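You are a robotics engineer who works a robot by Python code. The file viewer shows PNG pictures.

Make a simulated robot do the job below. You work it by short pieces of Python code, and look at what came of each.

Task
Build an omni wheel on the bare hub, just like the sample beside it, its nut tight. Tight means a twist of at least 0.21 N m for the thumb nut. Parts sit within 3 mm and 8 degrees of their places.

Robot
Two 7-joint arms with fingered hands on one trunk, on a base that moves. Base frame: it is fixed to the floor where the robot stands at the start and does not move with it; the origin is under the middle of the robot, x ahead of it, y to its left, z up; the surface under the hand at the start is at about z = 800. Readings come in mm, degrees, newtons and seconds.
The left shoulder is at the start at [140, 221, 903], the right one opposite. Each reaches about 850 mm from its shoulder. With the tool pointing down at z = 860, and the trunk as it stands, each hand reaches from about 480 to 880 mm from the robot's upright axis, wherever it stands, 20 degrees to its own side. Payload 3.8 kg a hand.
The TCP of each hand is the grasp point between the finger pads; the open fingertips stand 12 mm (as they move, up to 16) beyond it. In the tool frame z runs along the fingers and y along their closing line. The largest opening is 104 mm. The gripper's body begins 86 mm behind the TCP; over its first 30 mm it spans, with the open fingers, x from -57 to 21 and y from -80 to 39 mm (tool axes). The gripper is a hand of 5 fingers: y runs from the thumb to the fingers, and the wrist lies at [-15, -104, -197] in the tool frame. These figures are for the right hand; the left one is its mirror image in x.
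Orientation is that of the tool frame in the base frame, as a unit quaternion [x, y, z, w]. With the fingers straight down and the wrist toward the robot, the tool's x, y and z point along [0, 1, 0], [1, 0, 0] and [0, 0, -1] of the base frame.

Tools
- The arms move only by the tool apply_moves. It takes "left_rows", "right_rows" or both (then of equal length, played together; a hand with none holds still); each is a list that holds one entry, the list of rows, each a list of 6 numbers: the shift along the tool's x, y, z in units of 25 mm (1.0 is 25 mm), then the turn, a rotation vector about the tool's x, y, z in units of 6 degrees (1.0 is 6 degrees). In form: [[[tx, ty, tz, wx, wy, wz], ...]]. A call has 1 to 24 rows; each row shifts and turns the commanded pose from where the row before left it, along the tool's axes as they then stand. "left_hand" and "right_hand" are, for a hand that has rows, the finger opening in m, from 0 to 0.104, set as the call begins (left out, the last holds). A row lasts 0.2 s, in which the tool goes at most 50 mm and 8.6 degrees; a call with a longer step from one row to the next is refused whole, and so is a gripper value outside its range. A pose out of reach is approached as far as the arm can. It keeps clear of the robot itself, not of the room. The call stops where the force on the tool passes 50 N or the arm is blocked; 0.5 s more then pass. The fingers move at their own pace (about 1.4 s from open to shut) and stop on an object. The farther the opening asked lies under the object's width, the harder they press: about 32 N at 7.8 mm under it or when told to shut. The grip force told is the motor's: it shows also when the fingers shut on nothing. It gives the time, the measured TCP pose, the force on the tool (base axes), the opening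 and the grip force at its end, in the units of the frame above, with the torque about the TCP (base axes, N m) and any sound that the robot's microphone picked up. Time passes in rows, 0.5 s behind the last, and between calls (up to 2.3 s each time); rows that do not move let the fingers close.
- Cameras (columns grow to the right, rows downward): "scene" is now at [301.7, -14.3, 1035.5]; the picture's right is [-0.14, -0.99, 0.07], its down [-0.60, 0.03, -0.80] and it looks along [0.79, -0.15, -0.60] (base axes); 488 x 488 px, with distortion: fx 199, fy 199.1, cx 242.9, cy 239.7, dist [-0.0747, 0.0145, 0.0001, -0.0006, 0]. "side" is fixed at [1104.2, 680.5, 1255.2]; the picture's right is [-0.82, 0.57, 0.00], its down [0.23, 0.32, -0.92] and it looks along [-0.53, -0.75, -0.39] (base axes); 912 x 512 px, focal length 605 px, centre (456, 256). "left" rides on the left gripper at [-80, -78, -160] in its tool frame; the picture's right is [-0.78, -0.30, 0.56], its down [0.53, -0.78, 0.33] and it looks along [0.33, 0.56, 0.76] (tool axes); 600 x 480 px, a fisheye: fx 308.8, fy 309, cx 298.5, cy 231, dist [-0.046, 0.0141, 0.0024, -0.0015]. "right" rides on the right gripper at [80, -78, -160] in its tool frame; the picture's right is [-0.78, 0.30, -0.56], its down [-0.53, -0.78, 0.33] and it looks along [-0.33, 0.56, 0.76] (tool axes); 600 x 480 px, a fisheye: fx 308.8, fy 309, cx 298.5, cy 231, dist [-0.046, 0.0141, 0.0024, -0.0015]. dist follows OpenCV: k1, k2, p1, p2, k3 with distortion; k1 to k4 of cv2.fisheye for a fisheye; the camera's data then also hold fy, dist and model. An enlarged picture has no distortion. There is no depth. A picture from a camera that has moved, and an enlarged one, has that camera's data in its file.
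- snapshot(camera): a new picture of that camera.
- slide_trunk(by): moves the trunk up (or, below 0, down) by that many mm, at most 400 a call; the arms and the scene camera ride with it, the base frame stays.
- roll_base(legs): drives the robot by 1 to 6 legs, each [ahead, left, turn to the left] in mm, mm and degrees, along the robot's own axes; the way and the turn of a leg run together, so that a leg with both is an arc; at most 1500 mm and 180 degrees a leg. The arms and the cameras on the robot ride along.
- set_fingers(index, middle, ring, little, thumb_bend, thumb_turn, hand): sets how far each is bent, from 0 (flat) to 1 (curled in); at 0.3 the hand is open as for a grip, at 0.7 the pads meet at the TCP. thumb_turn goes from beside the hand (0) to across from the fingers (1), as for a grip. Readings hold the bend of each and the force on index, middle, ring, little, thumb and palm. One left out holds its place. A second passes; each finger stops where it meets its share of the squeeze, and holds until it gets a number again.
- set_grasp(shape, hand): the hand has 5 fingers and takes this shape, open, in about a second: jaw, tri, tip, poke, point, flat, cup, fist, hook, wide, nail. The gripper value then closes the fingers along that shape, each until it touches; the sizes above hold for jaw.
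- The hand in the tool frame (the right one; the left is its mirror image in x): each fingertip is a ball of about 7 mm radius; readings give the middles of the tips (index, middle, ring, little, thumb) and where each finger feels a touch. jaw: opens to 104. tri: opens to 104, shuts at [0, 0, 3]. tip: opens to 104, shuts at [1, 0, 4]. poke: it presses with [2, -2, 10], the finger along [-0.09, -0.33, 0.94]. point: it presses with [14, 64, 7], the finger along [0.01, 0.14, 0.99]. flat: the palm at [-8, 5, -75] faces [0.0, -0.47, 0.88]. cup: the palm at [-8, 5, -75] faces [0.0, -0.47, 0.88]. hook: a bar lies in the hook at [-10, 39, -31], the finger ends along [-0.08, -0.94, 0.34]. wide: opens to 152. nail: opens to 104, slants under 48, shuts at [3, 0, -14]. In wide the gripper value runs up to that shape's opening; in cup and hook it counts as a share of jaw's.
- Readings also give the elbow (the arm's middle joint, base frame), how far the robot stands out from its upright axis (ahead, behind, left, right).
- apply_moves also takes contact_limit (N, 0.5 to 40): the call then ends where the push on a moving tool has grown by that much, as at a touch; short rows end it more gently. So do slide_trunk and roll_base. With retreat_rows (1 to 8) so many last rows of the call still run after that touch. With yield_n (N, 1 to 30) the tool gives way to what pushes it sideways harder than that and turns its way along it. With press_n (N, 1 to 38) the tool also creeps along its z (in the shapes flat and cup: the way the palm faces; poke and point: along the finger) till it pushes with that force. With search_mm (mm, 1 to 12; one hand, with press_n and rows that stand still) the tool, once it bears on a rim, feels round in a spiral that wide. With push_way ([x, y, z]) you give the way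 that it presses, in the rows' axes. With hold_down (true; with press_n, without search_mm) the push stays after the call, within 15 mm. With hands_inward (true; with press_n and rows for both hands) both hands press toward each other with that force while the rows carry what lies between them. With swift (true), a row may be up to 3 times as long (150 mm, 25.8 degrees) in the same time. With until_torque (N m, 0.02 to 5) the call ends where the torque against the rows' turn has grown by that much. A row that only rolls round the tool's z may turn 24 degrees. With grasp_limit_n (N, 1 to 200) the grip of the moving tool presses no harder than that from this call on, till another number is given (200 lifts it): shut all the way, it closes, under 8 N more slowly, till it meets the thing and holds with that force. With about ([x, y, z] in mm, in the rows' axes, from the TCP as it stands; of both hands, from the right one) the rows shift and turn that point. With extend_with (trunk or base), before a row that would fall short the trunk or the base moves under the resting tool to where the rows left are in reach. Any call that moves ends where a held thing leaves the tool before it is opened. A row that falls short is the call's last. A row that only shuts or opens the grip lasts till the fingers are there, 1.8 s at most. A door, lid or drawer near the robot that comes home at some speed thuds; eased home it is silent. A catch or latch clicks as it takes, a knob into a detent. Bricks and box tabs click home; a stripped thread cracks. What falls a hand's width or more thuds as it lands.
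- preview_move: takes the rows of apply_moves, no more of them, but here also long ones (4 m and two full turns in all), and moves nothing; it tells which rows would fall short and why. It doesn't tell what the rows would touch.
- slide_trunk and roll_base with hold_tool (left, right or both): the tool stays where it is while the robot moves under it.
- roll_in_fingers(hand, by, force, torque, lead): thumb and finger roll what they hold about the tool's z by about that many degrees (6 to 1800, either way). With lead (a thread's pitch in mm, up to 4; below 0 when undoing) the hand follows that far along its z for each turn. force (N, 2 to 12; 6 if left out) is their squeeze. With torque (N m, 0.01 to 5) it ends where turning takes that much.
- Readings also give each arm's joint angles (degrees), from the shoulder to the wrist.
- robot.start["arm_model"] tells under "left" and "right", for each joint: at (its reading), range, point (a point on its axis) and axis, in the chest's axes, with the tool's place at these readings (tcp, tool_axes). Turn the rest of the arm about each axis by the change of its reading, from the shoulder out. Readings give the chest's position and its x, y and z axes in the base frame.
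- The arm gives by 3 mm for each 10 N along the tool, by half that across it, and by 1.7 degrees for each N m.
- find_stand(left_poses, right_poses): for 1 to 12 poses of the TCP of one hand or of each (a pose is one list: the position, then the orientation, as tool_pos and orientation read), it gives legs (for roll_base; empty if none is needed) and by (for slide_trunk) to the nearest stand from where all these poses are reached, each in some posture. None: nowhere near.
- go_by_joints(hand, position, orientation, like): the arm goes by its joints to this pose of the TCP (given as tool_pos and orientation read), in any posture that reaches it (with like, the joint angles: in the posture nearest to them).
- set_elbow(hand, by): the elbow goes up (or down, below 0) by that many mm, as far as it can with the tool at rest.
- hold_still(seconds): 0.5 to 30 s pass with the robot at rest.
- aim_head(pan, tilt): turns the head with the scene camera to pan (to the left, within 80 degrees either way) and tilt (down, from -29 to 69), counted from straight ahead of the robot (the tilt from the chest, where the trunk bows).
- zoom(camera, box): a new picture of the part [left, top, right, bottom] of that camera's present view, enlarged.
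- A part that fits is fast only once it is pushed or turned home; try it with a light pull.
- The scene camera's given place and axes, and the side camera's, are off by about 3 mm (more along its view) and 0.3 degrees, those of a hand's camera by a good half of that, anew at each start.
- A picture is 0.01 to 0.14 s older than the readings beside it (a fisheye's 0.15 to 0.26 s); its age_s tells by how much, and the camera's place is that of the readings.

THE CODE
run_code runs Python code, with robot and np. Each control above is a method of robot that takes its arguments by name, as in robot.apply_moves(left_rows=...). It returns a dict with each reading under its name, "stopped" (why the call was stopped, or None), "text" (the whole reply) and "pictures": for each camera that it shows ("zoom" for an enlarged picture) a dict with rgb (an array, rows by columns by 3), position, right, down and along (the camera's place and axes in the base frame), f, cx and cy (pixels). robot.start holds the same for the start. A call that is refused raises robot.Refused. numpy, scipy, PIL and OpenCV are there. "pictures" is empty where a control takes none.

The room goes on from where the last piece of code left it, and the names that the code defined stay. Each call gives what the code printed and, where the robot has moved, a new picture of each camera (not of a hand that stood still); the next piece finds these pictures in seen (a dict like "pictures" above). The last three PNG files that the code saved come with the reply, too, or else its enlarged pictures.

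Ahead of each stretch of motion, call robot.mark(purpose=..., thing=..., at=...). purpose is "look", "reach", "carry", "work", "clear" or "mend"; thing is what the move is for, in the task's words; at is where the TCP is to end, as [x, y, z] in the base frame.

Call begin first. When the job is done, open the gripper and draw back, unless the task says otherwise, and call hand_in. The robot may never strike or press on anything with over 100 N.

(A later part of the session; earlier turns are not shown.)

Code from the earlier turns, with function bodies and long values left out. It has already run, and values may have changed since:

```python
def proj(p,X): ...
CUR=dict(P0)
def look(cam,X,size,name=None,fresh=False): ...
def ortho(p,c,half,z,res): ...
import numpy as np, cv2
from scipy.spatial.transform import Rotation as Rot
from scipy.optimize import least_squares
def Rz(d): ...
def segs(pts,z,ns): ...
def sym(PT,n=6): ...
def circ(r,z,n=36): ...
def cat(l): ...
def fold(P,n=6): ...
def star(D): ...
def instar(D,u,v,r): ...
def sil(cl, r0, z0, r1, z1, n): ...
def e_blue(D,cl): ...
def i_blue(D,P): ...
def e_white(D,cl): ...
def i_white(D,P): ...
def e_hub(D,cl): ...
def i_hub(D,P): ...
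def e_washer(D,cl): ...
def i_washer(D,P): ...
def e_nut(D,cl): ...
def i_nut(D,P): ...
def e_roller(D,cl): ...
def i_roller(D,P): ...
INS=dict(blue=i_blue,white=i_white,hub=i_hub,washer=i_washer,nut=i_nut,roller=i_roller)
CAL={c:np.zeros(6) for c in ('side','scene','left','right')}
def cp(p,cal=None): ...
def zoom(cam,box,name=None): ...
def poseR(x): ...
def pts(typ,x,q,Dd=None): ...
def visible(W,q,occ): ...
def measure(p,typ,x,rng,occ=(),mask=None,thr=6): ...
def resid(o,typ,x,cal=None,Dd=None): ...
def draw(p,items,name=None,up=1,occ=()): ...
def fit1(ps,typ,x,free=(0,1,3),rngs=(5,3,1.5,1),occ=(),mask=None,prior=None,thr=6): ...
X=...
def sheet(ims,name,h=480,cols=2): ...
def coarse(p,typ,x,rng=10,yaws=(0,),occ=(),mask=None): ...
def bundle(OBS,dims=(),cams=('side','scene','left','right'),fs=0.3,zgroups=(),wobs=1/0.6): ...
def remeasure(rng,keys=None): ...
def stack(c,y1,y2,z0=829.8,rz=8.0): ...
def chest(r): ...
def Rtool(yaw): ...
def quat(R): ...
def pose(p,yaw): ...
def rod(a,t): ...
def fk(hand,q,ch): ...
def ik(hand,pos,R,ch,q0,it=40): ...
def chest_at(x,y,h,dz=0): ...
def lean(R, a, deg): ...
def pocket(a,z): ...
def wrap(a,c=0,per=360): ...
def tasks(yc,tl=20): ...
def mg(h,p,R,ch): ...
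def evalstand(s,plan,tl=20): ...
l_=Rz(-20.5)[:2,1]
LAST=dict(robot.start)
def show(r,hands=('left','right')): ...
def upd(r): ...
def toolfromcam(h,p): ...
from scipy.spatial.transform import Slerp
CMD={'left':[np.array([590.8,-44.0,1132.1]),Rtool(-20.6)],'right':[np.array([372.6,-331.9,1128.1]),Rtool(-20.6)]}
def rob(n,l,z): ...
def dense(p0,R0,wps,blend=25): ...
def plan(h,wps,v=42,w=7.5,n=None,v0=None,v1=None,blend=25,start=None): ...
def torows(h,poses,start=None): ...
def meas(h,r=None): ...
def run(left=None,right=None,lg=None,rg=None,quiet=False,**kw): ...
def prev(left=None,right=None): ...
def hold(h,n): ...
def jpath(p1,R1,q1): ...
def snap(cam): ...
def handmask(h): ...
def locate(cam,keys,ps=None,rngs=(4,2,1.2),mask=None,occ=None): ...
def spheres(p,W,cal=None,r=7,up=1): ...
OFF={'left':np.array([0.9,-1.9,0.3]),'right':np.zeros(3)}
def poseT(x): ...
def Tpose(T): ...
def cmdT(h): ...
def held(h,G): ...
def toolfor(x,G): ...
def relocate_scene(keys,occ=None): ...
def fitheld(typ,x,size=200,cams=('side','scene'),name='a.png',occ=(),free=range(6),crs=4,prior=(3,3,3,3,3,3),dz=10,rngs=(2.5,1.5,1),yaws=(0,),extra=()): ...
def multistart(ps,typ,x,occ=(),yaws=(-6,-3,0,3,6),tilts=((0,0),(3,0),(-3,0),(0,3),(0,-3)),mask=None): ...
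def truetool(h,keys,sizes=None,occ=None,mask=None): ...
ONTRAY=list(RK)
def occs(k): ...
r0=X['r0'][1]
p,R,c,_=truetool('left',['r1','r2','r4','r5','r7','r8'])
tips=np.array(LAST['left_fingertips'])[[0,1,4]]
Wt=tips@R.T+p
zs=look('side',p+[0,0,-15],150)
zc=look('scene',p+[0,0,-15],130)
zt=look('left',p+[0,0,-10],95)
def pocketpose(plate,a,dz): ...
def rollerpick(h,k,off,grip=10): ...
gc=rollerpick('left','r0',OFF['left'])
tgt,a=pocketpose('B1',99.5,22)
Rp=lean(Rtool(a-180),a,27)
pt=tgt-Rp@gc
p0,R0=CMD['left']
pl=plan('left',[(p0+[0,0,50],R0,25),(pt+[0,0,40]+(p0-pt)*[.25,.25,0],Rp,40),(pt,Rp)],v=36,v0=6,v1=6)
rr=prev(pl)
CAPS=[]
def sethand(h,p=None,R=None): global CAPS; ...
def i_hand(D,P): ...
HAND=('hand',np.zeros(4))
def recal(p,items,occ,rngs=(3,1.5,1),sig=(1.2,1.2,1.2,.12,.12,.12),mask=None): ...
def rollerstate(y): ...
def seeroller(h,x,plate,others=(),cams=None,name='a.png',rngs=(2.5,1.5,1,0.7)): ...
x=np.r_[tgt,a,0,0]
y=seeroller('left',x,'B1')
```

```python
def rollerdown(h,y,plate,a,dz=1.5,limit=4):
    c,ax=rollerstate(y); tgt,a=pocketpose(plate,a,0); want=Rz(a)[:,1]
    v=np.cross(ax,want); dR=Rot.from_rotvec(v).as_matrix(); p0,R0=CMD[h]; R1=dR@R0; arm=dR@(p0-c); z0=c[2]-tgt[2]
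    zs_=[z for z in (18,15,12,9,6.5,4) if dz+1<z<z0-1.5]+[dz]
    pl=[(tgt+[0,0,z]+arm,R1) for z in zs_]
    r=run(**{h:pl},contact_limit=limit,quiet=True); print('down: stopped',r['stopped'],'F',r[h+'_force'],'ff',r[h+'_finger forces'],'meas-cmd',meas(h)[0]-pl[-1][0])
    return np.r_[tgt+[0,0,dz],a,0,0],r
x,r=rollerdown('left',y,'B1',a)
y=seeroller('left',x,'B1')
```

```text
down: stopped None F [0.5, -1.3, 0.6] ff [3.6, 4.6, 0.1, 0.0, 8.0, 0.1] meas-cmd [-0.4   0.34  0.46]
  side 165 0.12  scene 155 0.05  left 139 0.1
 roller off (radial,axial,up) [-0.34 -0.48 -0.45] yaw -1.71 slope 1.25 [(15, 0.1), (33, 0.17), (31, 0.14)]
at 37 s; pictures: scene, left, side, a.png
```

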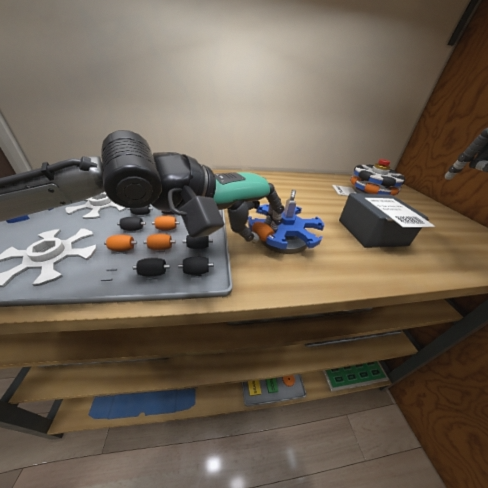

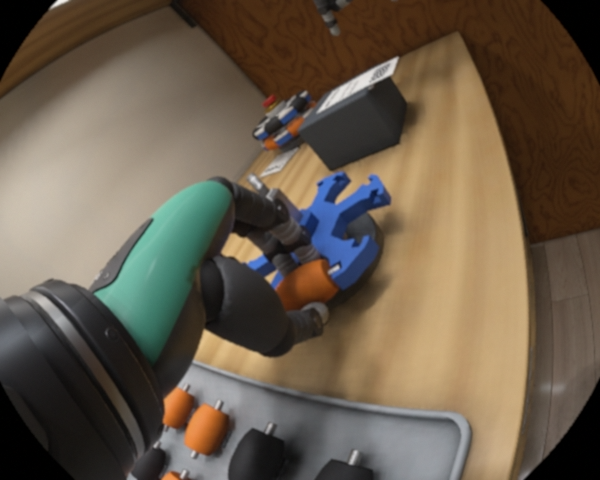

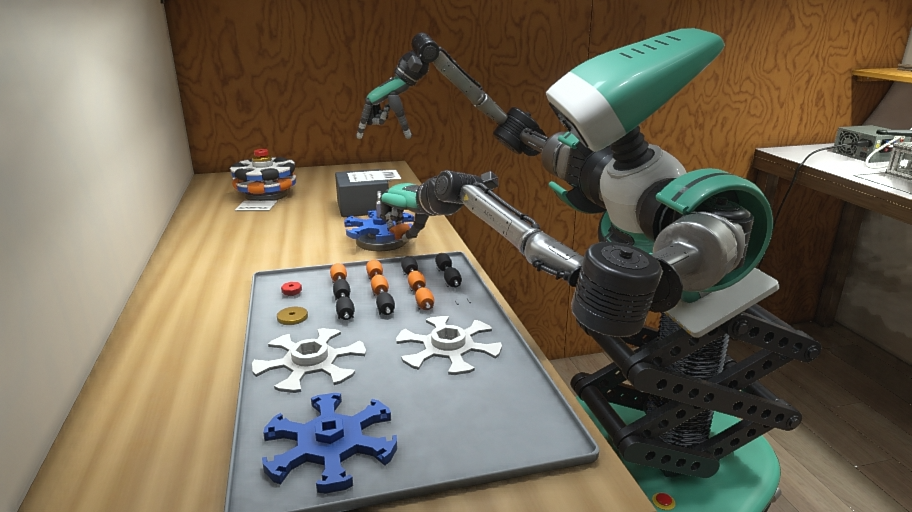

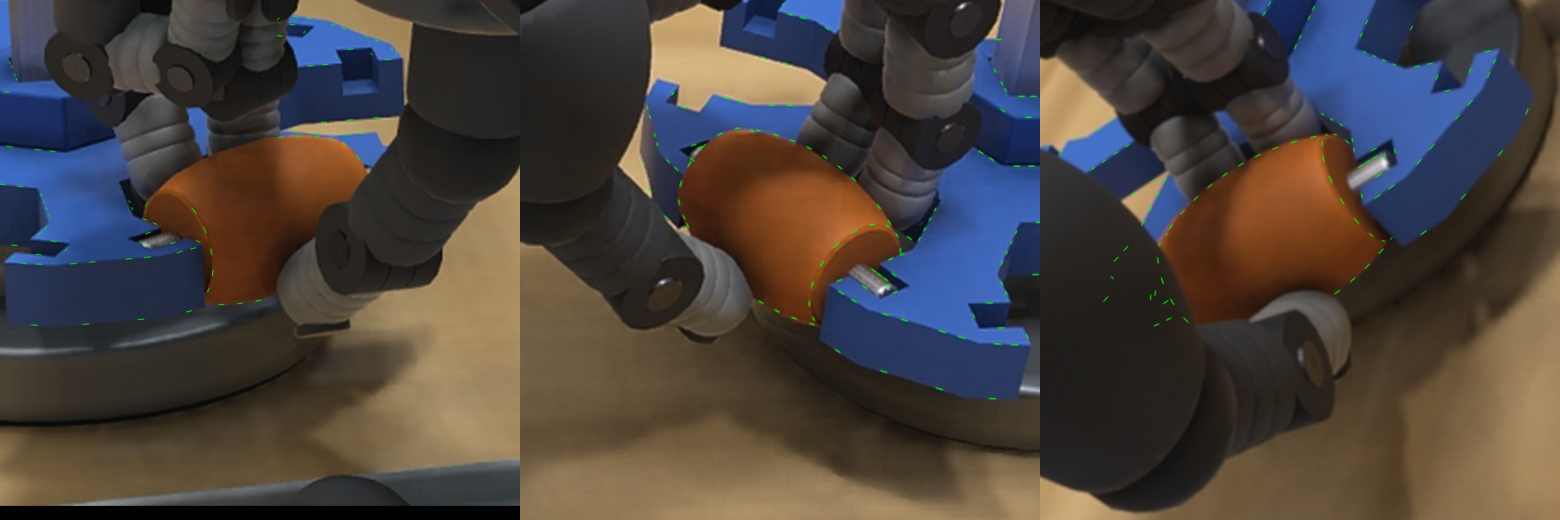

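```python
def release(h,gap=0.036):
    robot.mark(purpose='clear',thing='roller',at=(CMD[h][0]-CMD[h][1][:,2]*35).round().tolist())
    r=run(**{h:hold(h,1),h[0]+'g':gap},quiet=True); print('open',r[h+'_finger_gap'],'F',r[h+'_force'],'ff',r[h+'_finger forces'],r['stopped']); return r
def away(h,d=32):
    p0,R0=CMD[h]; v=-R0[:,2]+[0,0,0.35]; return (p0+v/np.linalg.norm(v)*d,R0,10)
def toroller(h,k,via=(),z=848,**kw):
    x=X[k][1]; tgt=np.r_[x[:2],z]-OFF[h]*[1,1,0]
    return plan(h,list(via)+[(tgt+[0,0,42],Rtool(x[3]),30),(tgt,Rtool(x[3]))],v=40,v0=8,v1=10,**kw)
def seated(plate,a,others=(),name='a.png'):
    tgt,a=pocketpose(plate,a,0); global CAPS
    x=np.r_[tgt,a,0,0]; ps=[]
    for c in ('side','scene'): snap(c); ps.append(look(c,X[plate][1][:3]+[0,0,10],210 if c=='side' else 240))
    return ps
r=release('left')
pl=toroller('left','r3',[away('left')]); rr=prev(pl)
robot.mark(purpose='reach',thing='orange roller',at=X['r3'][1][:3].round().tolist())
if 'every row' in rr['text']: r=run(left=pl)
ps=seated('B1',99.5); X['p0']=('roller',np.r_[pocketpose('B1',99.5,0)[0],99.32,0,0])
sheet([draw(p,[X['B1'],X['p0']],occ=[X['hub']]) for p in ps],'a.png',h=512)
y,i=fit1(ps,*X['p0'],free=(0,1,2),rngs=(1.5,1),occ=[X['B1'],X['hub']]); print(y-X['p0'][1],i)
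def checkroller(h,k):
    snap('side'); sethand(h); snap(h)
    ks=[j for j in ONTRAY if j!=k and np.linalg.norm(X[j][1][:2]-X[k][1][:2])<150]
    near=sorted(ONTRAY+['washer','nut'],key=lambda j:np.linalg.norm(X[j][1][:2]-X[k][1][:2]))[:6]
    p,R,c,ps=truetool(h,near,occ=[X[j] for j in ONTRAY]+[HAND])
    q=cp(ps[0],c); q['cam']='none'; y,i=fit1([q],'roller',X[k][1],rngs=(3,1.5,1),occ=[HAND]); print(k,'seen by hand camera off by',y-X[k][1],i)
    return p-CMD[h][0]
off=checkroller('left','r3')
```

```text
open 33.4 F [0.0, -0.5, 0.2] ff [0.0, 0.0, 0.0, 0.0, 0.2, 0.0] None
13 every row is in reach
left fingertips at the last pose, as now bent (base frame): [[676.0, -60.0, 844.0], [682.0, -43.0, 844.0], [662.0, -19.0, 914.0], [665.0, -7.0, 919.0], [635.0, -34.0, 845.0]]
t 41.5 stopped=None
 left pos [657.2, -44.9, 848.5] yaw -20.8 zax [0.001, -0.002, -1.0] F [0.2, 0.5, 0.1] M [-0.01, -0.05, 0.01] gap 36.3 grip 0.0 ff [0.1, 0.0, 0.1, 0.0, 0.0, 0.1] q [137, 53, -87, 116, 76, -85, 63] {"left joints allow a turn about the tool's z of": [170.0, -140.0]} 
   left rows 13 meas-cmd [-0.65 -1.21  0.5 ] [-0.09 -0.07 -0.14] tips [[-9.5, 24.4, 4.2], [9.0, 25.7, 4.2], [-0.1, -25.7, 3.0]]
[ 0.66 -0.93  0.01  0.    0.    0.  ] (54, 0.09)
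left true-cmd [-0.78 -0.24  1.4 ] [ 0.05  0.09 -0.2 ] fit 252 0.12
r3 seen by hand camera off by [-0.02  0.08  0.   -0.06] (45, 0.13)
at 41 s; pictures: scene, left, side, a.png
```

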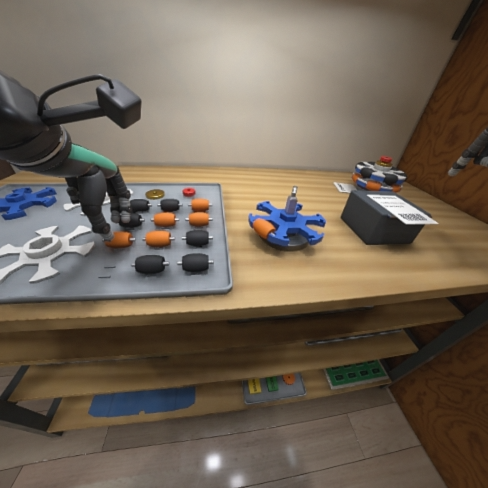

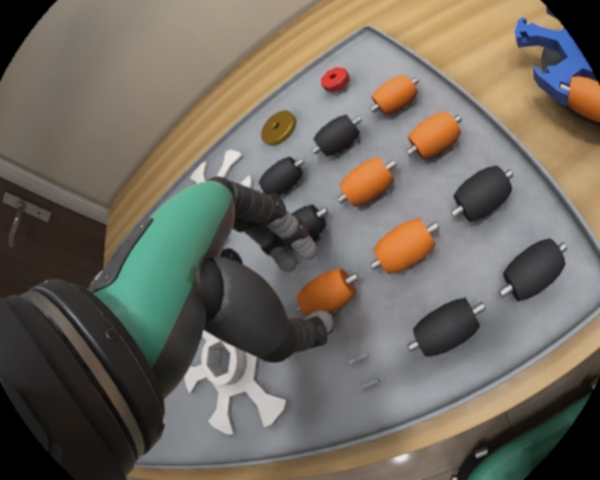

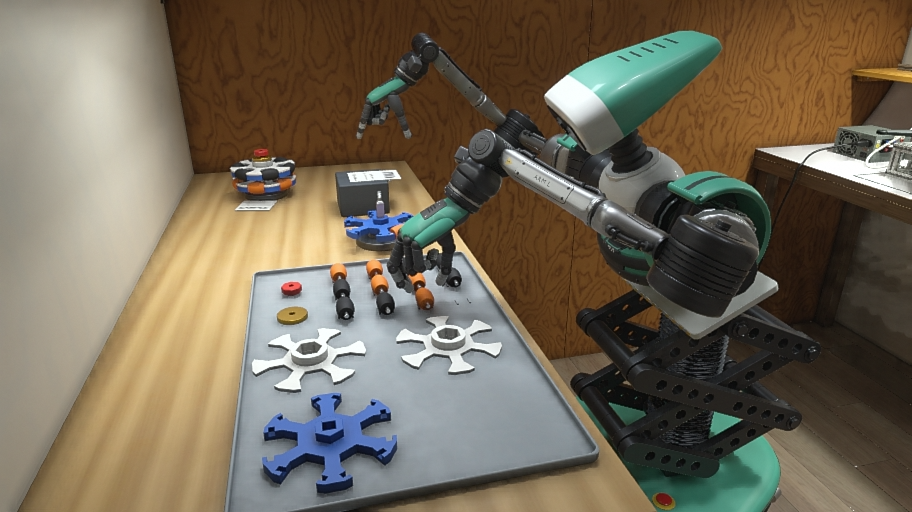

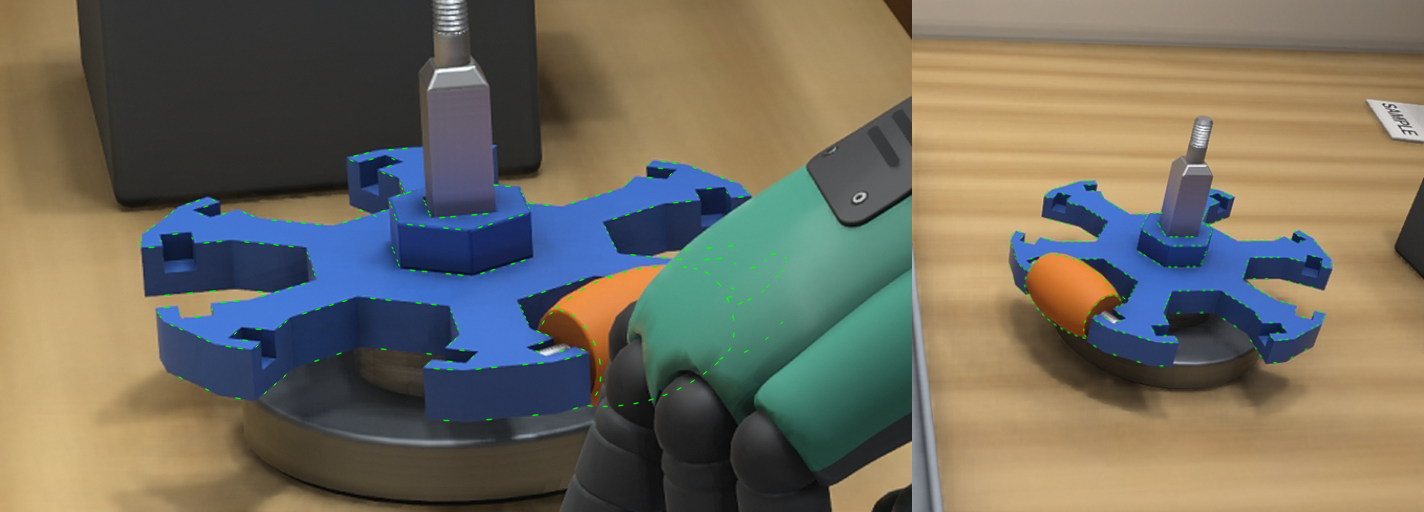

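```python
PLACED=['p0']
def carryplan(h,gc,plate,a,yaw,start=None,ln=27,over=0,bias=(0,0,0)):
    tgt,a=pocketpose(plate,a,22); yaw=wrap(a,yaw,180); Rp=lean(Rtool(yaw),a,ln); pt=tgt-Rp@gc+bias
    p0,R0=start or CMD[h]; rad=Rz(a)[:,0]
    if over: wps=[(p0+[0,0,60],R0,30),(np.r_[(p0+(pt-p0)*over)[:2],945],Slerp([0,1],Rot.from_matrix([R0,Rp]))(over*.9).as_matrix(),40),(np.r_[(pt+rad*8)[:2],940],Rp,25),(pt,Rp)]
    else: wps=[(p0+[0,0,50],R0,25),(pt+[0,0,36]+rad*18+(p0-pt)*[.12,.12,0],Rp,35),(pt,Rp)]
    return plan(h,wps,v=38,v0=6,v1=6,start=start),np.r_[tgt,a,0,0]
def previewfrom(h,pre,pl):
    k=max(1,int(np.ceil((len(pre)+len(pl))/23))); return prev(**{h:list(pre)+pl[:-1][::k]+[pl[-1]]})
def pickcarry(h,k,off,plate,a,yaw,**kw):
    x=X[k][1]; R=Rtool(x[3]); pg=x[:3]+[0,0,-0.4]-R@[0,-0.2,3.0]-off; gc=R.T@(x[:3]-pg)
    pl,xt=carryplan(h,gc,plate,a,yaw,start=(pg,R),**kw); rr=previewfrom(h,[(pg,R)],pl)
    if 'every row' not in rr['text']: return None
    if rollerpick(h,k,off) is None: return None
    ONTRAY.remove(k); robot.mark(purpose='carry',thing='roller',at=(pl[-1][0]-[0,0,20]).round().tolist())
    r=run(**{h:pl}); return xt
OFF['left']=off*[1,1,0.8]
x=pickcarry('left','r3',OFF['left'],'B1',159.5,-20)
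if x is not None: y=seeroller('left',x,'B1',[X[k] for k in PLACED])
```

```text
13 every row is in reach
left fingertips at the last pose, as now bent (base frame): [[537.0, -328.0, 870.0], [543.0, -311.0, 870.0], [496.0, -277.0, 909.0], [496.0, -265.0, 913.0], [497.0, -303.0, 848.0]]
down F [0.0, 0.8, -0.1] [0.0, 0.1, 0.1, 0.0, 0.0, 0.1] None
grip 24.7 [4.6, 4.0, 0.0, 0.1, 8.3, 0.1] [[-7.8, 14.0, 3.8], [8.2, 13.1, 3.3], None, None, [0.9, -13.1, 1.7]]
t 46.8 stopped=None
 left pos [517.6, -310.3, 863.5] yaw -20.7 zax [0.423, -0.16, -0.892] F [-0.3, -0.2, -0.1] M [-0.03, -0.02, 0.0] gap 24.4 grip 9.6 ff [4.8, 3.7, 0.0, 0.0, 8.6, 0.1] q [143, -1, -93, 102, 52, -95, 102] {'left_touch': [[-7.9, 14.5, 5.0], [8.3, 13.8, 3.6], None, None, [1.1, -13.3, 2.8]], "left joints allow a turn about the tool's z of": [190.0, -50.0]} 
   left rows 12 meas-cmd [-0.84  1.42  1.59] [ 0.05  0.14 -0.01] tips [[-8.6, 18.0, 3.6], [8.7, 18.4, 4.2], [1.5, -18.7, 2.0]]
  side 196 0.05  scene 101 0.06  left 138 0.08
 roller off (radial,axial,up) [-0.17 -1.96  1.86] yaw -1.27 slope -0.40 [(39, 0.12), (26, 0.29), (39, 0.17)]
at 47 s; pictures: scene, left, side, a.png
```

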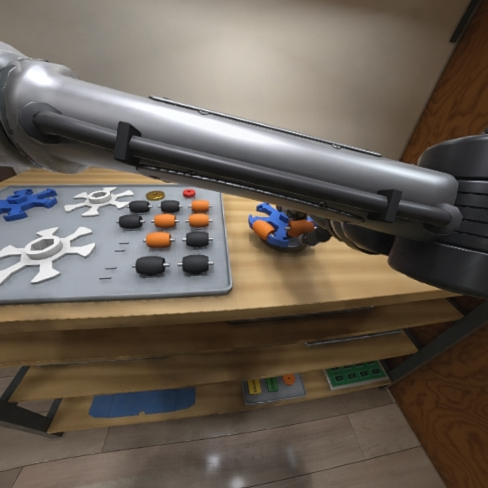

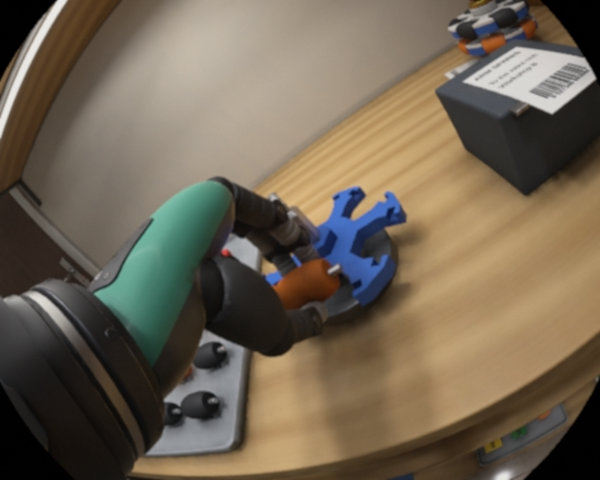

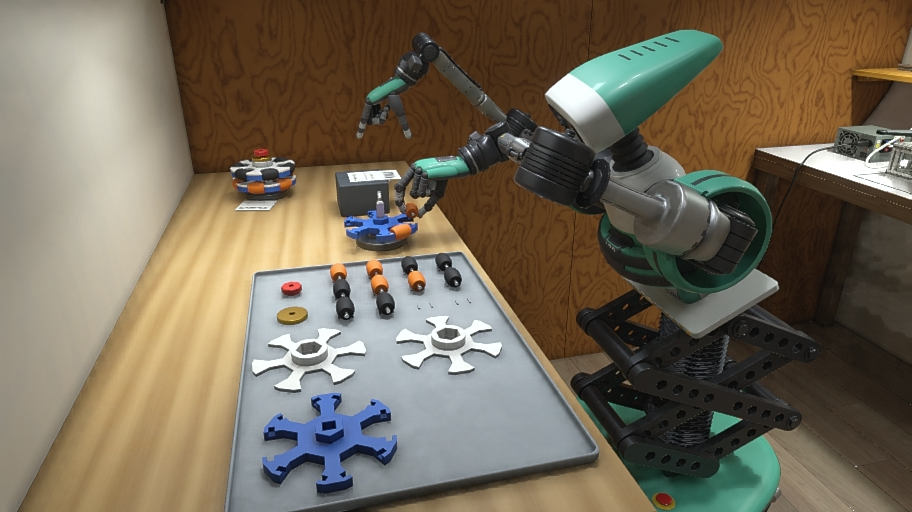

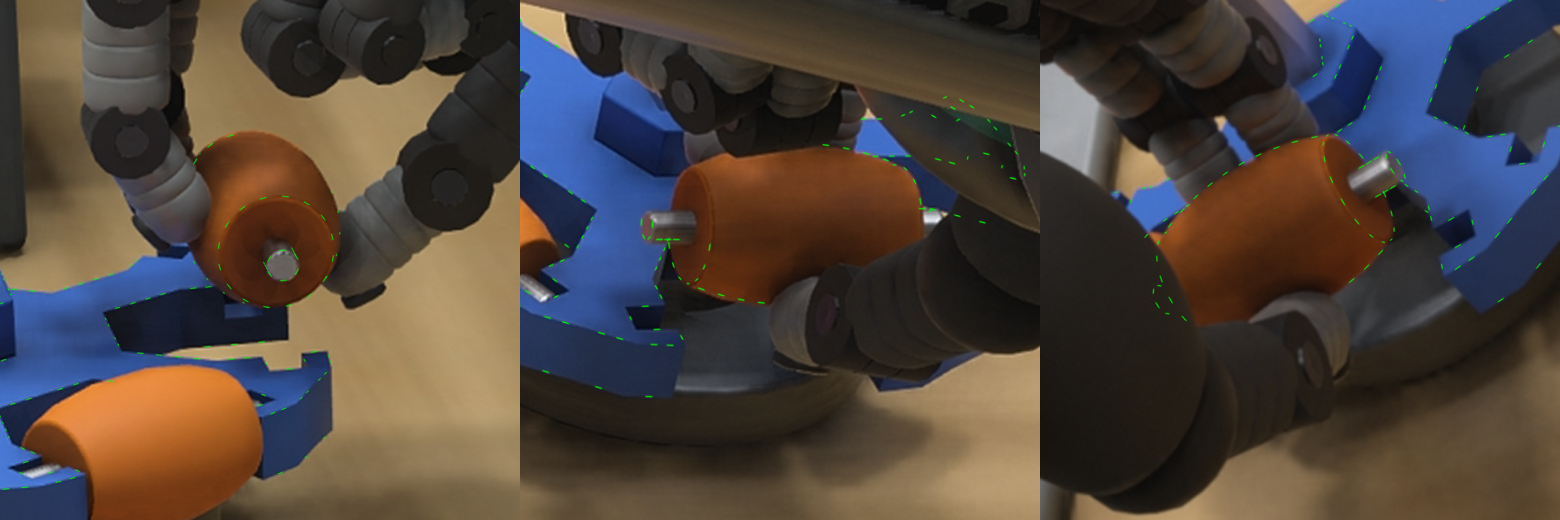

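```python
x,r=rollerdown('left',y,'B1',159.5)
y=seeroller('left',x,'B1',[X[k] for k in PLACED])
```

```text
down: stopped None F [-1.0, 0.3, 0.6] ff [4.7, 3.8, 0.1, 0.0, 8.4, 0.0] meas-cmd [-0.42  0.21  0.43]
  side 179 0.13  scene 12 0.09  left 137 0.08
 roller off (radial,axial,up) [-1.12  0.83 -1.48] yaw 0.30 slope 0.42 [(13, 0.16), (10, 0.11), (24, 0.09)]
at 49 s; pictures: scene, left, side, a.png
```

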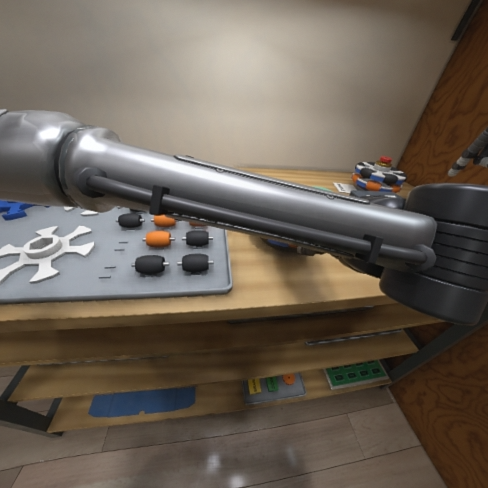

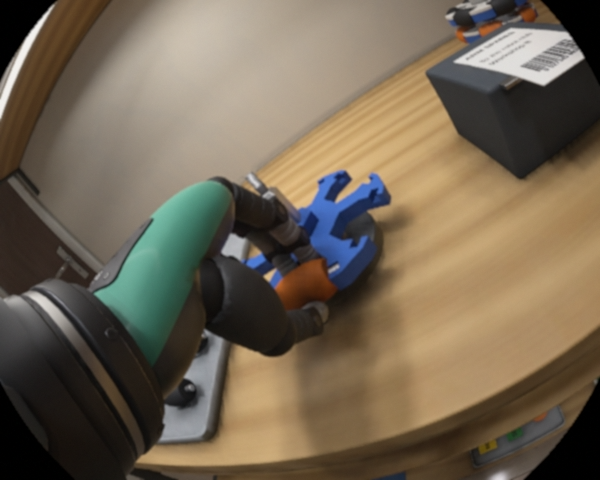

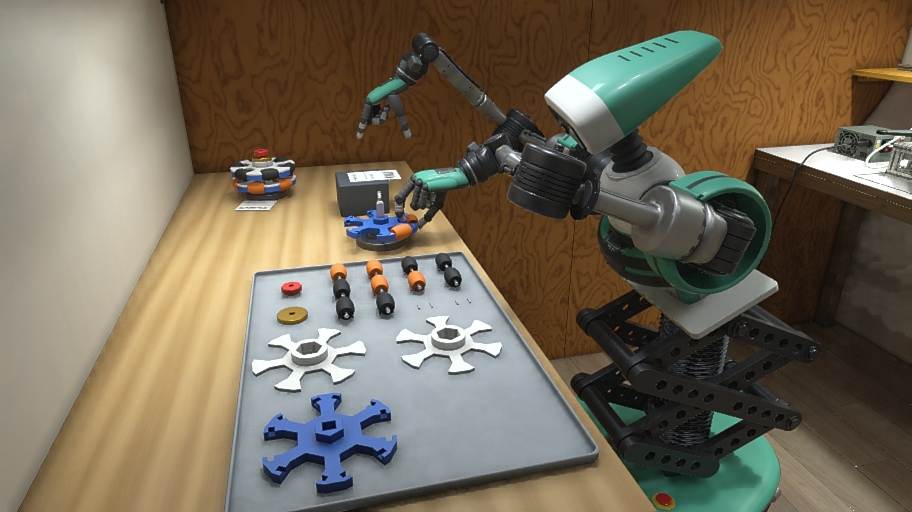

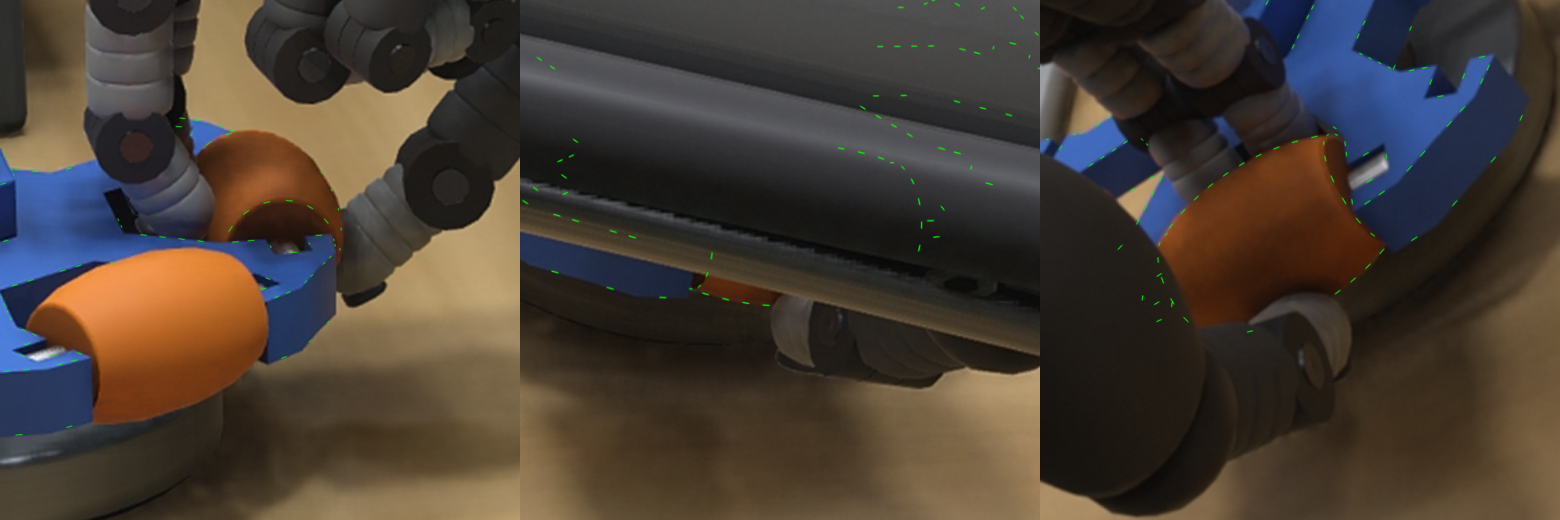

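```python
r=release('left')
X['p1']=('roller',np.r_[pocketpose('B1',159.5,0)[0],159.32,0,0]); PLACED.append('p1')
robot.mark(purpose='reach',thing='orange roller',at=X['r4'][1][:3].round().tolist())
r=upd(robot.set_grasp(shape='tri',hand='right'))
WAIT=(rob(590,390,900),Rtool(-10))
pl=plan('left',[away('left'),(rob(550,-20,915),Rtool(-20),50),WAIT],v=44,v0=10)
pr=hold('right',4)+toroller('right','r4',[(rob(590,-157,955),Rtool(-25),60)])
n=max(len(pl),len(pr)); a_=pl+[pl[-1]]*(n-len(pl)); print(n,[round((a[0]-b[0])[:2]@l_) for a,b in zip(a_,pr)])
rr=prev(pl,pr)
if 'every row' in rr['text']: r=run(left=pl,right=pr,lg=0.062,rg=0.036)
```

```text
open 35.5 F [-0.9, 1.5, 0.5] ff [2.3, 1.5, 0.0, 0.0, 0.0, 0.0] None
21 [313, 327, 364, 401, 426, 440, 444, 447, 450, 454, 457, 460, 463, 459, 446, 424, 385, 347, 316, 310, 310]
21 every row is in reach
left fingertips at the last pose, as now bent (base frame): [[763.0, 175.0, 897.0], [766.0, 191.0, 897.0], [741.0, 212.0, 966.0], [742.0, 224.0, 972.0], [717.0, 192.0, 898.0]]
right fingertips at the last pose, as now bent (base frame): [[693.0, -117.0, 845.0], [682.0, -133.0, 844.0], [619.0, -126.0, 903.0], [613.0, -136.0, 910.0], [578.0, -84.0, 846.0]]
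t 56.4 stopped=None
 left pos [740.9, 187.8, 900.9] yaw -10.0 zax [0.0, 0.003, -1.0] F [-0.6, 0.3, 0.2] M [-0.03, 0.02, -0.02] gap 61.2 grip 0.1 ff [0.0, 0.0, 0.0, 0.0, 0.0, 0.1] q [130, 78, -71, 105, 78, -90, 34]
 right pos [633.3, -105.0, 847.3] yaw -20.4 zax [-0.001, -0.006, -1.0] F [0.3, -0.2, 0.1] M [0.0, 0.02, 0.03] gap 36.4 grip 0.1 ff [0.1, 0.0, 0.1, 0.1, 0.0, 0.1] q [130, 12, -81, 93, 67, -95, 78] {"left joints allow a turn about the tool's z of": [110.0, -110.0], "right joints allow a turn about the tool's z of": [80.0, -140.0]} 
   left rows 21 meas-cmd [-0.99  1.62  0.9 ] [ 0.16 -0.01  0.02] tips [[-9.4, 37.5, 4.2], [8.6, 37.9, 3.7], [-0.9, -38.4, 3.0]]
   right rows 21 meas-cmd [-0.97 -0.01 -0.7 ] [-0.32  0.06  0.18] tips [[8.7, 24.3, 4.6], [-8.2, 24.8, 4.8], [-0.1, -26.1, 2.9]]
at 56 s; pictures: scene, right, left, side
```

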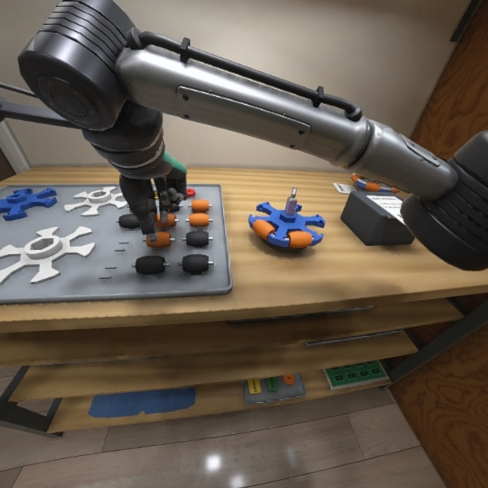

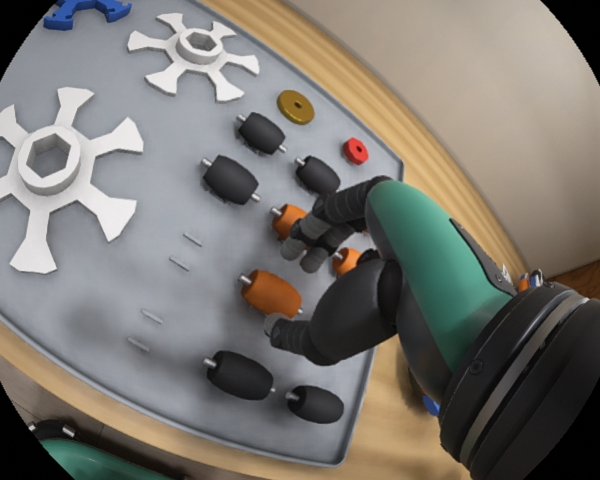

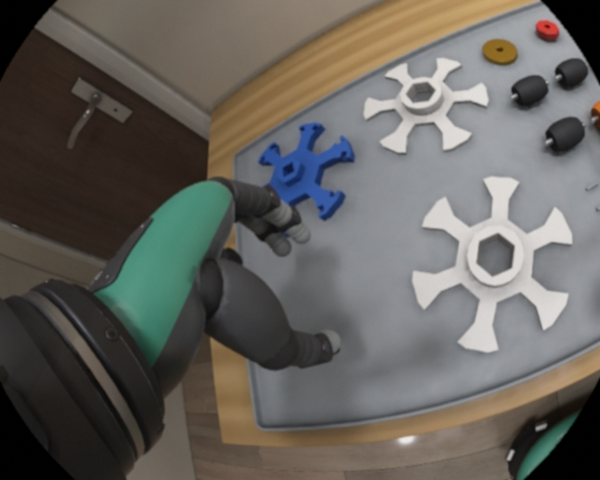

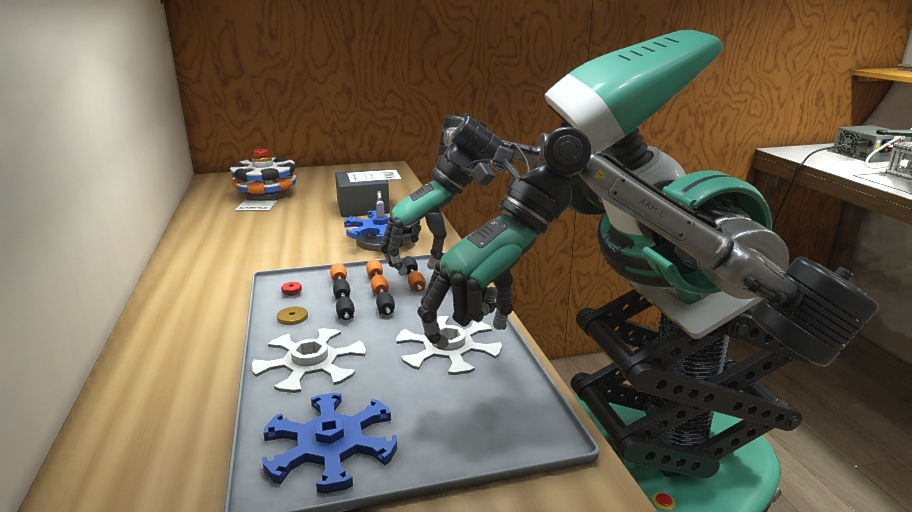

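```python
off=checkroller('right','r4')
p,R=CMD['right'][0]+off,CMD['right'][1]
tips=np.array(LAST['right_fingertips'])[[0,1,4]]; Wt=tips@R.T+p
snap('scene')
zs=look('side',p+[0,0,-15],150); zc=look('scene',p+[0,0,-15],130)
sheet([spheres(zs,Wt),spheres(zc,Wt)],'b.png',h=512)
ps=seated('B1',99.5); sheet([draw(p,[X['B1']]+[X[k] for k in PLACED],occ=[X['hub']]) for p in ps],'a.png',h=512)
```

```text
right true-cmd [-0.15  0.5  -1.81] [-0.34  0.03 -0.01] fit 167 0.1
r4 seen by hand camera off by [-0.01 -0.01  0.   -0.13] (50, 0.1)
at 56 s; pictures: b.png, a.png
```

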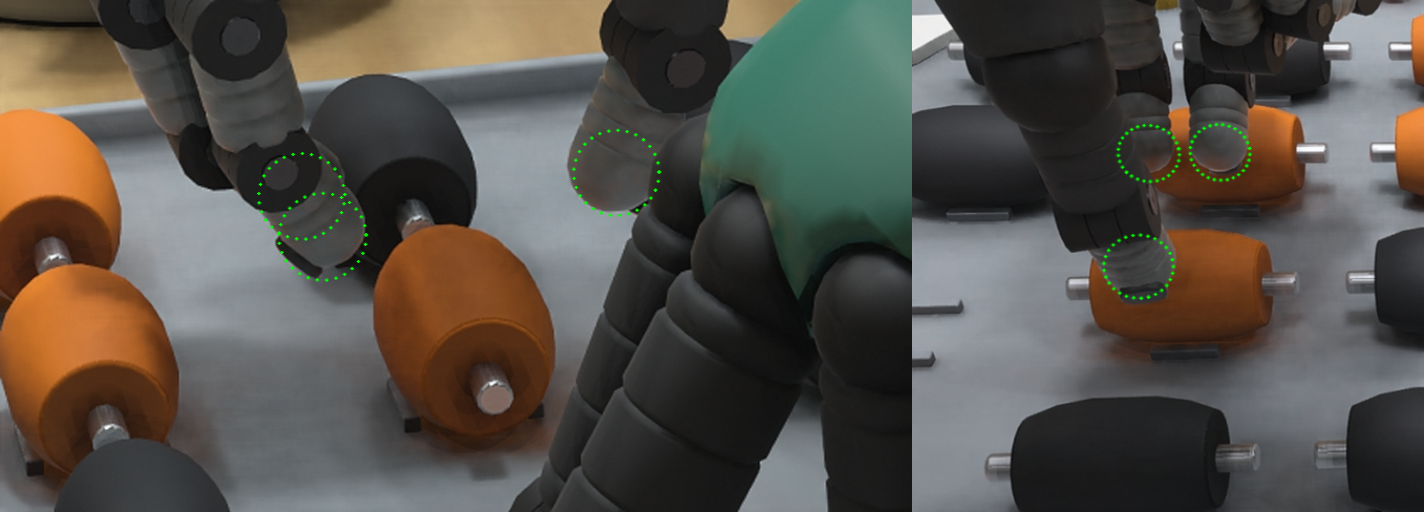

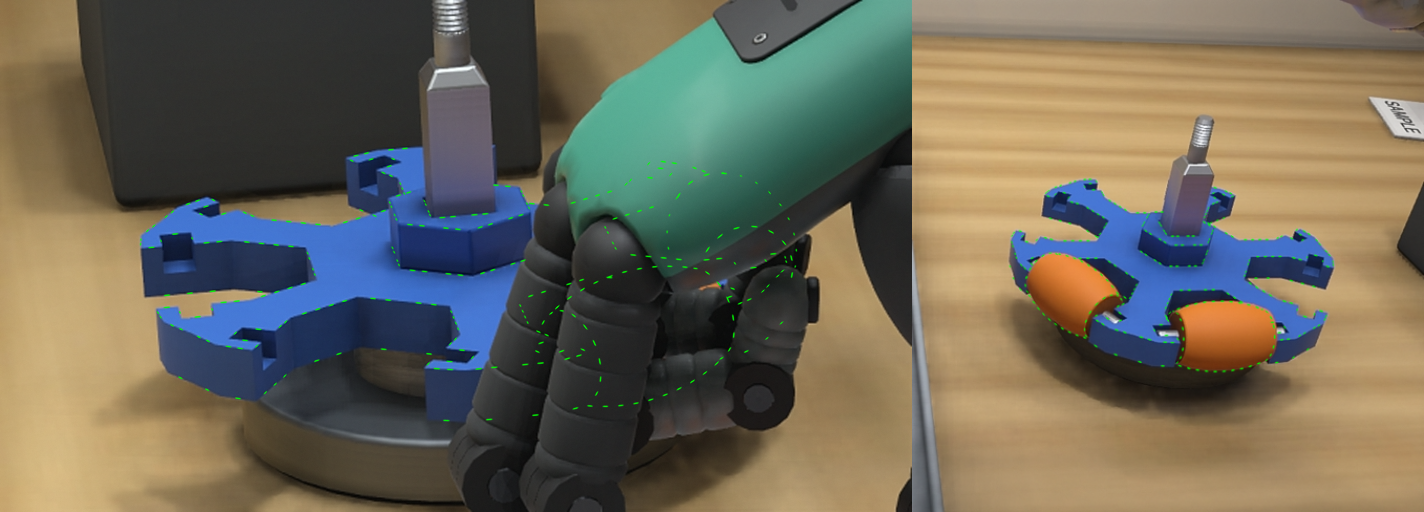

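```python
OFF['right']=off+[0,0,0.8]
x=pickcarry('right','r4',OFF['right'],'B1',39.5,39)
if x is not None: y=seeroller('right',x,'B1',[X[k] for k in PLACED])
```

```text
15 every row is in reach
right fingertips at the last pose, as now bent (base frame): [[636.0, -274.0, 848.0], [648.0, -288.0, 848.0], [656.0, -301.0, 915.0], [665.0, -308.0, 922.0], [607.0, -309.0, 872.0]]
down F [-0.5, -0.6, 0.0] [0.1, 0.1, 0.0, 0.0, 0.1, 0.1] None
grip 26.1 [3.3, 3.6, 0.1, 0.0, 6.8, 0.0] [[7.7, 13.4, 3.6], [-8.2, 13.1, 3.0], None, None, [0.0, -14.1, 2.3]]
t 61.8 stopped=None
 right pos [626.6, -296.0, 865.0] yaw 39.3 zax [-0.351, -0.286, -0.892] F [0.1, 0.3, 0.3] M [0.04, 0.0, 0.02] gap 24.9 grip 10.2 ff [4.2, 4.4, 0.0, 0.0, 8.2, 0.1] q [126, 20, -72, 62, 90, -103, -16] {'right_touch': [[7.7, 13.7, 3.5], [-8.5, 12.6, 3.4], None, None, [0.4, -13.9, 2.0]], "right joints allow a turn about the tool's z of": [130.0, -30.0]} 
   right rows 14 meas-cmd [ 0.56 -2.25  1.81] [ 0.1  -0.06 -0.09] tips [[8.1, 18.4, 3.4], [-8.0, 17.6, 3.3], [-0.2, -19.3, 1.9]]
  side 110 0.04  scene 163 0.06  right 206 0.05
 roller off (radial,axial,up) [0.33 0.28 1.38] yaw -0.17 slope -1.47 [(34, 0.15), (45, 0.23), (22, 0.26)]
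at 62 s; pictures: scene, right, side, a.png
```

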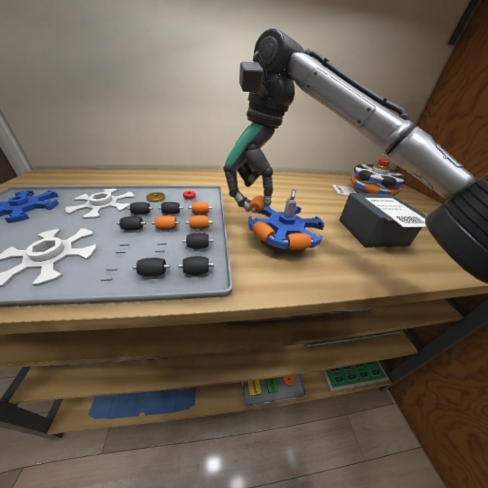

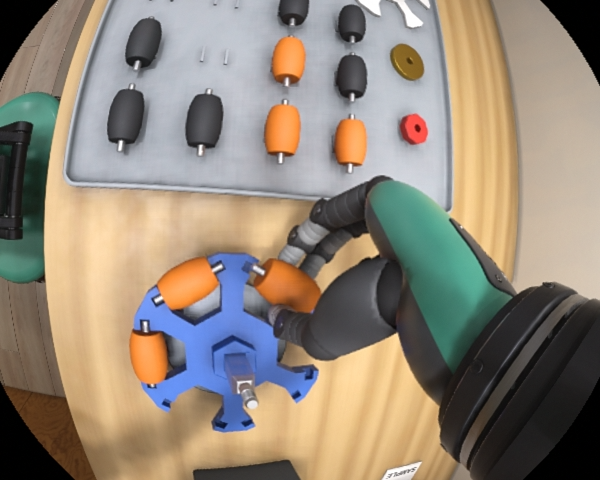

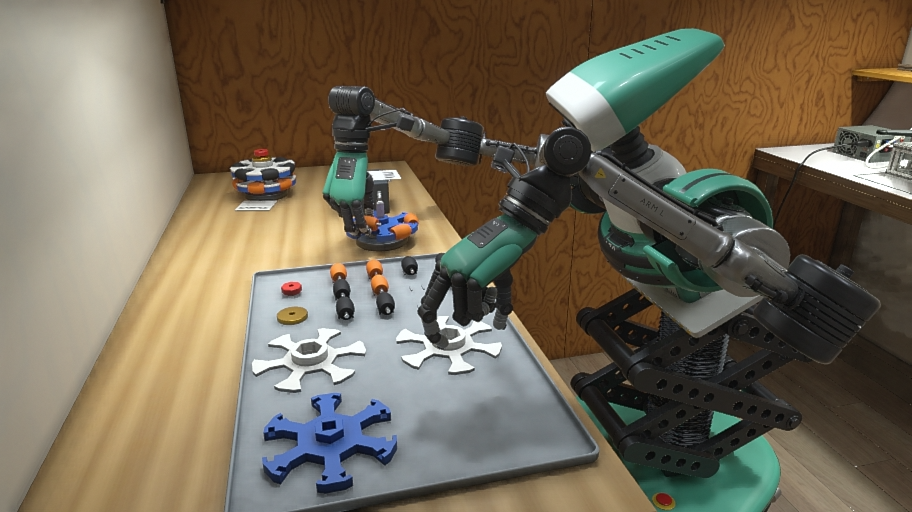

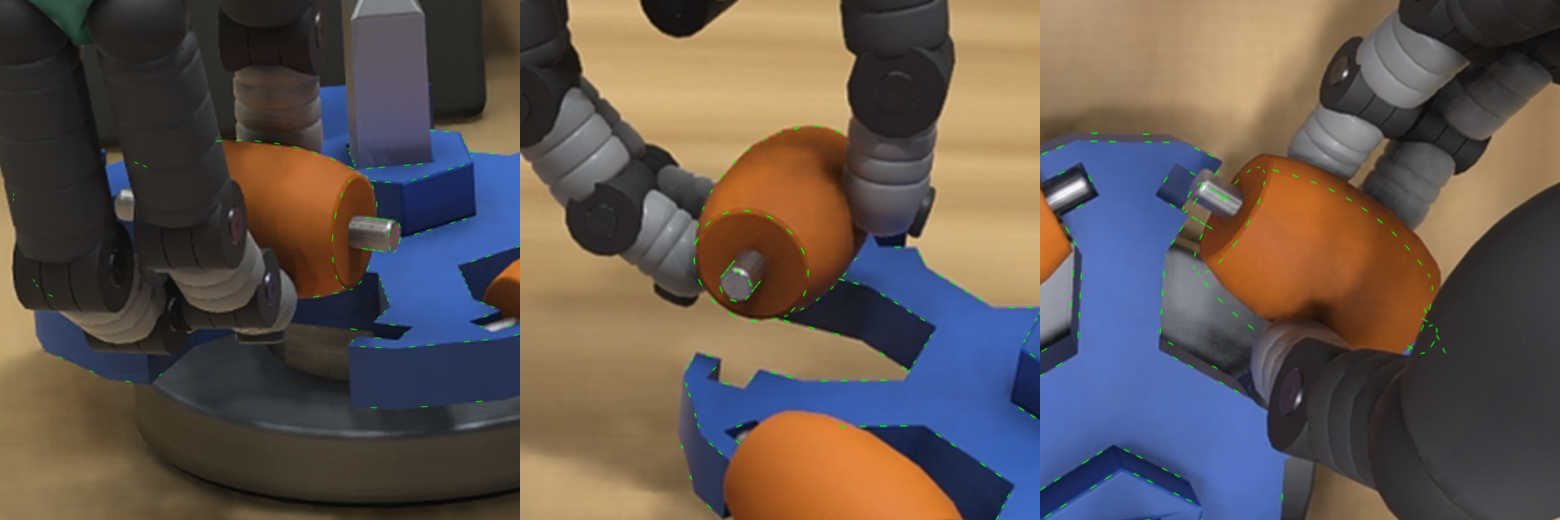

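```python
print({c:CUR[c]['age_s'] for c in CUR})
r=upd(robot.hold_still(seconds=0.5)); show(r,['right'])
y=seeroller('right',x,'B1',[X[k] for k in PLACED])
```

```text
{'scene': 0.027, 'right': 0.243, 'left': 0.21, 'side': 0.057}
t 62.3 stopped=None
 right pos [626.5, -296.0, 865.0] yaw 39.2 zax [-0.354, -0.288, -0.89] F [0.1, 0.4, 0.1] M [-0.01, -0.01, 0.03] gap 24.9 grip 9.9 ff [4.2, 4.4, 0.1, 0.0, 8.2, 0.0] q [126, 20, -72, 62, 90, -104, -16] {'left_mean force': [0.14, -0.09, -0.29], 'right_mean force': [-0.2, 0.18, 0.33], 'right_touch': [[8.5, 14.0, 3.4], [-7.9, 13.2, 3.2], None, None, [-0.2, -13.5, 2.6]]} 
  side 110 0.04  scene 162 0.06  right 213 0.06
 roller off (radial,axial,up) [0.18 0.19 1.46] yaw -0.06 slope -1.37 [(34, 0.17), (46, 0.2), (44, 0.1)]
at 62 s; pictures: scene, side, a.png
```

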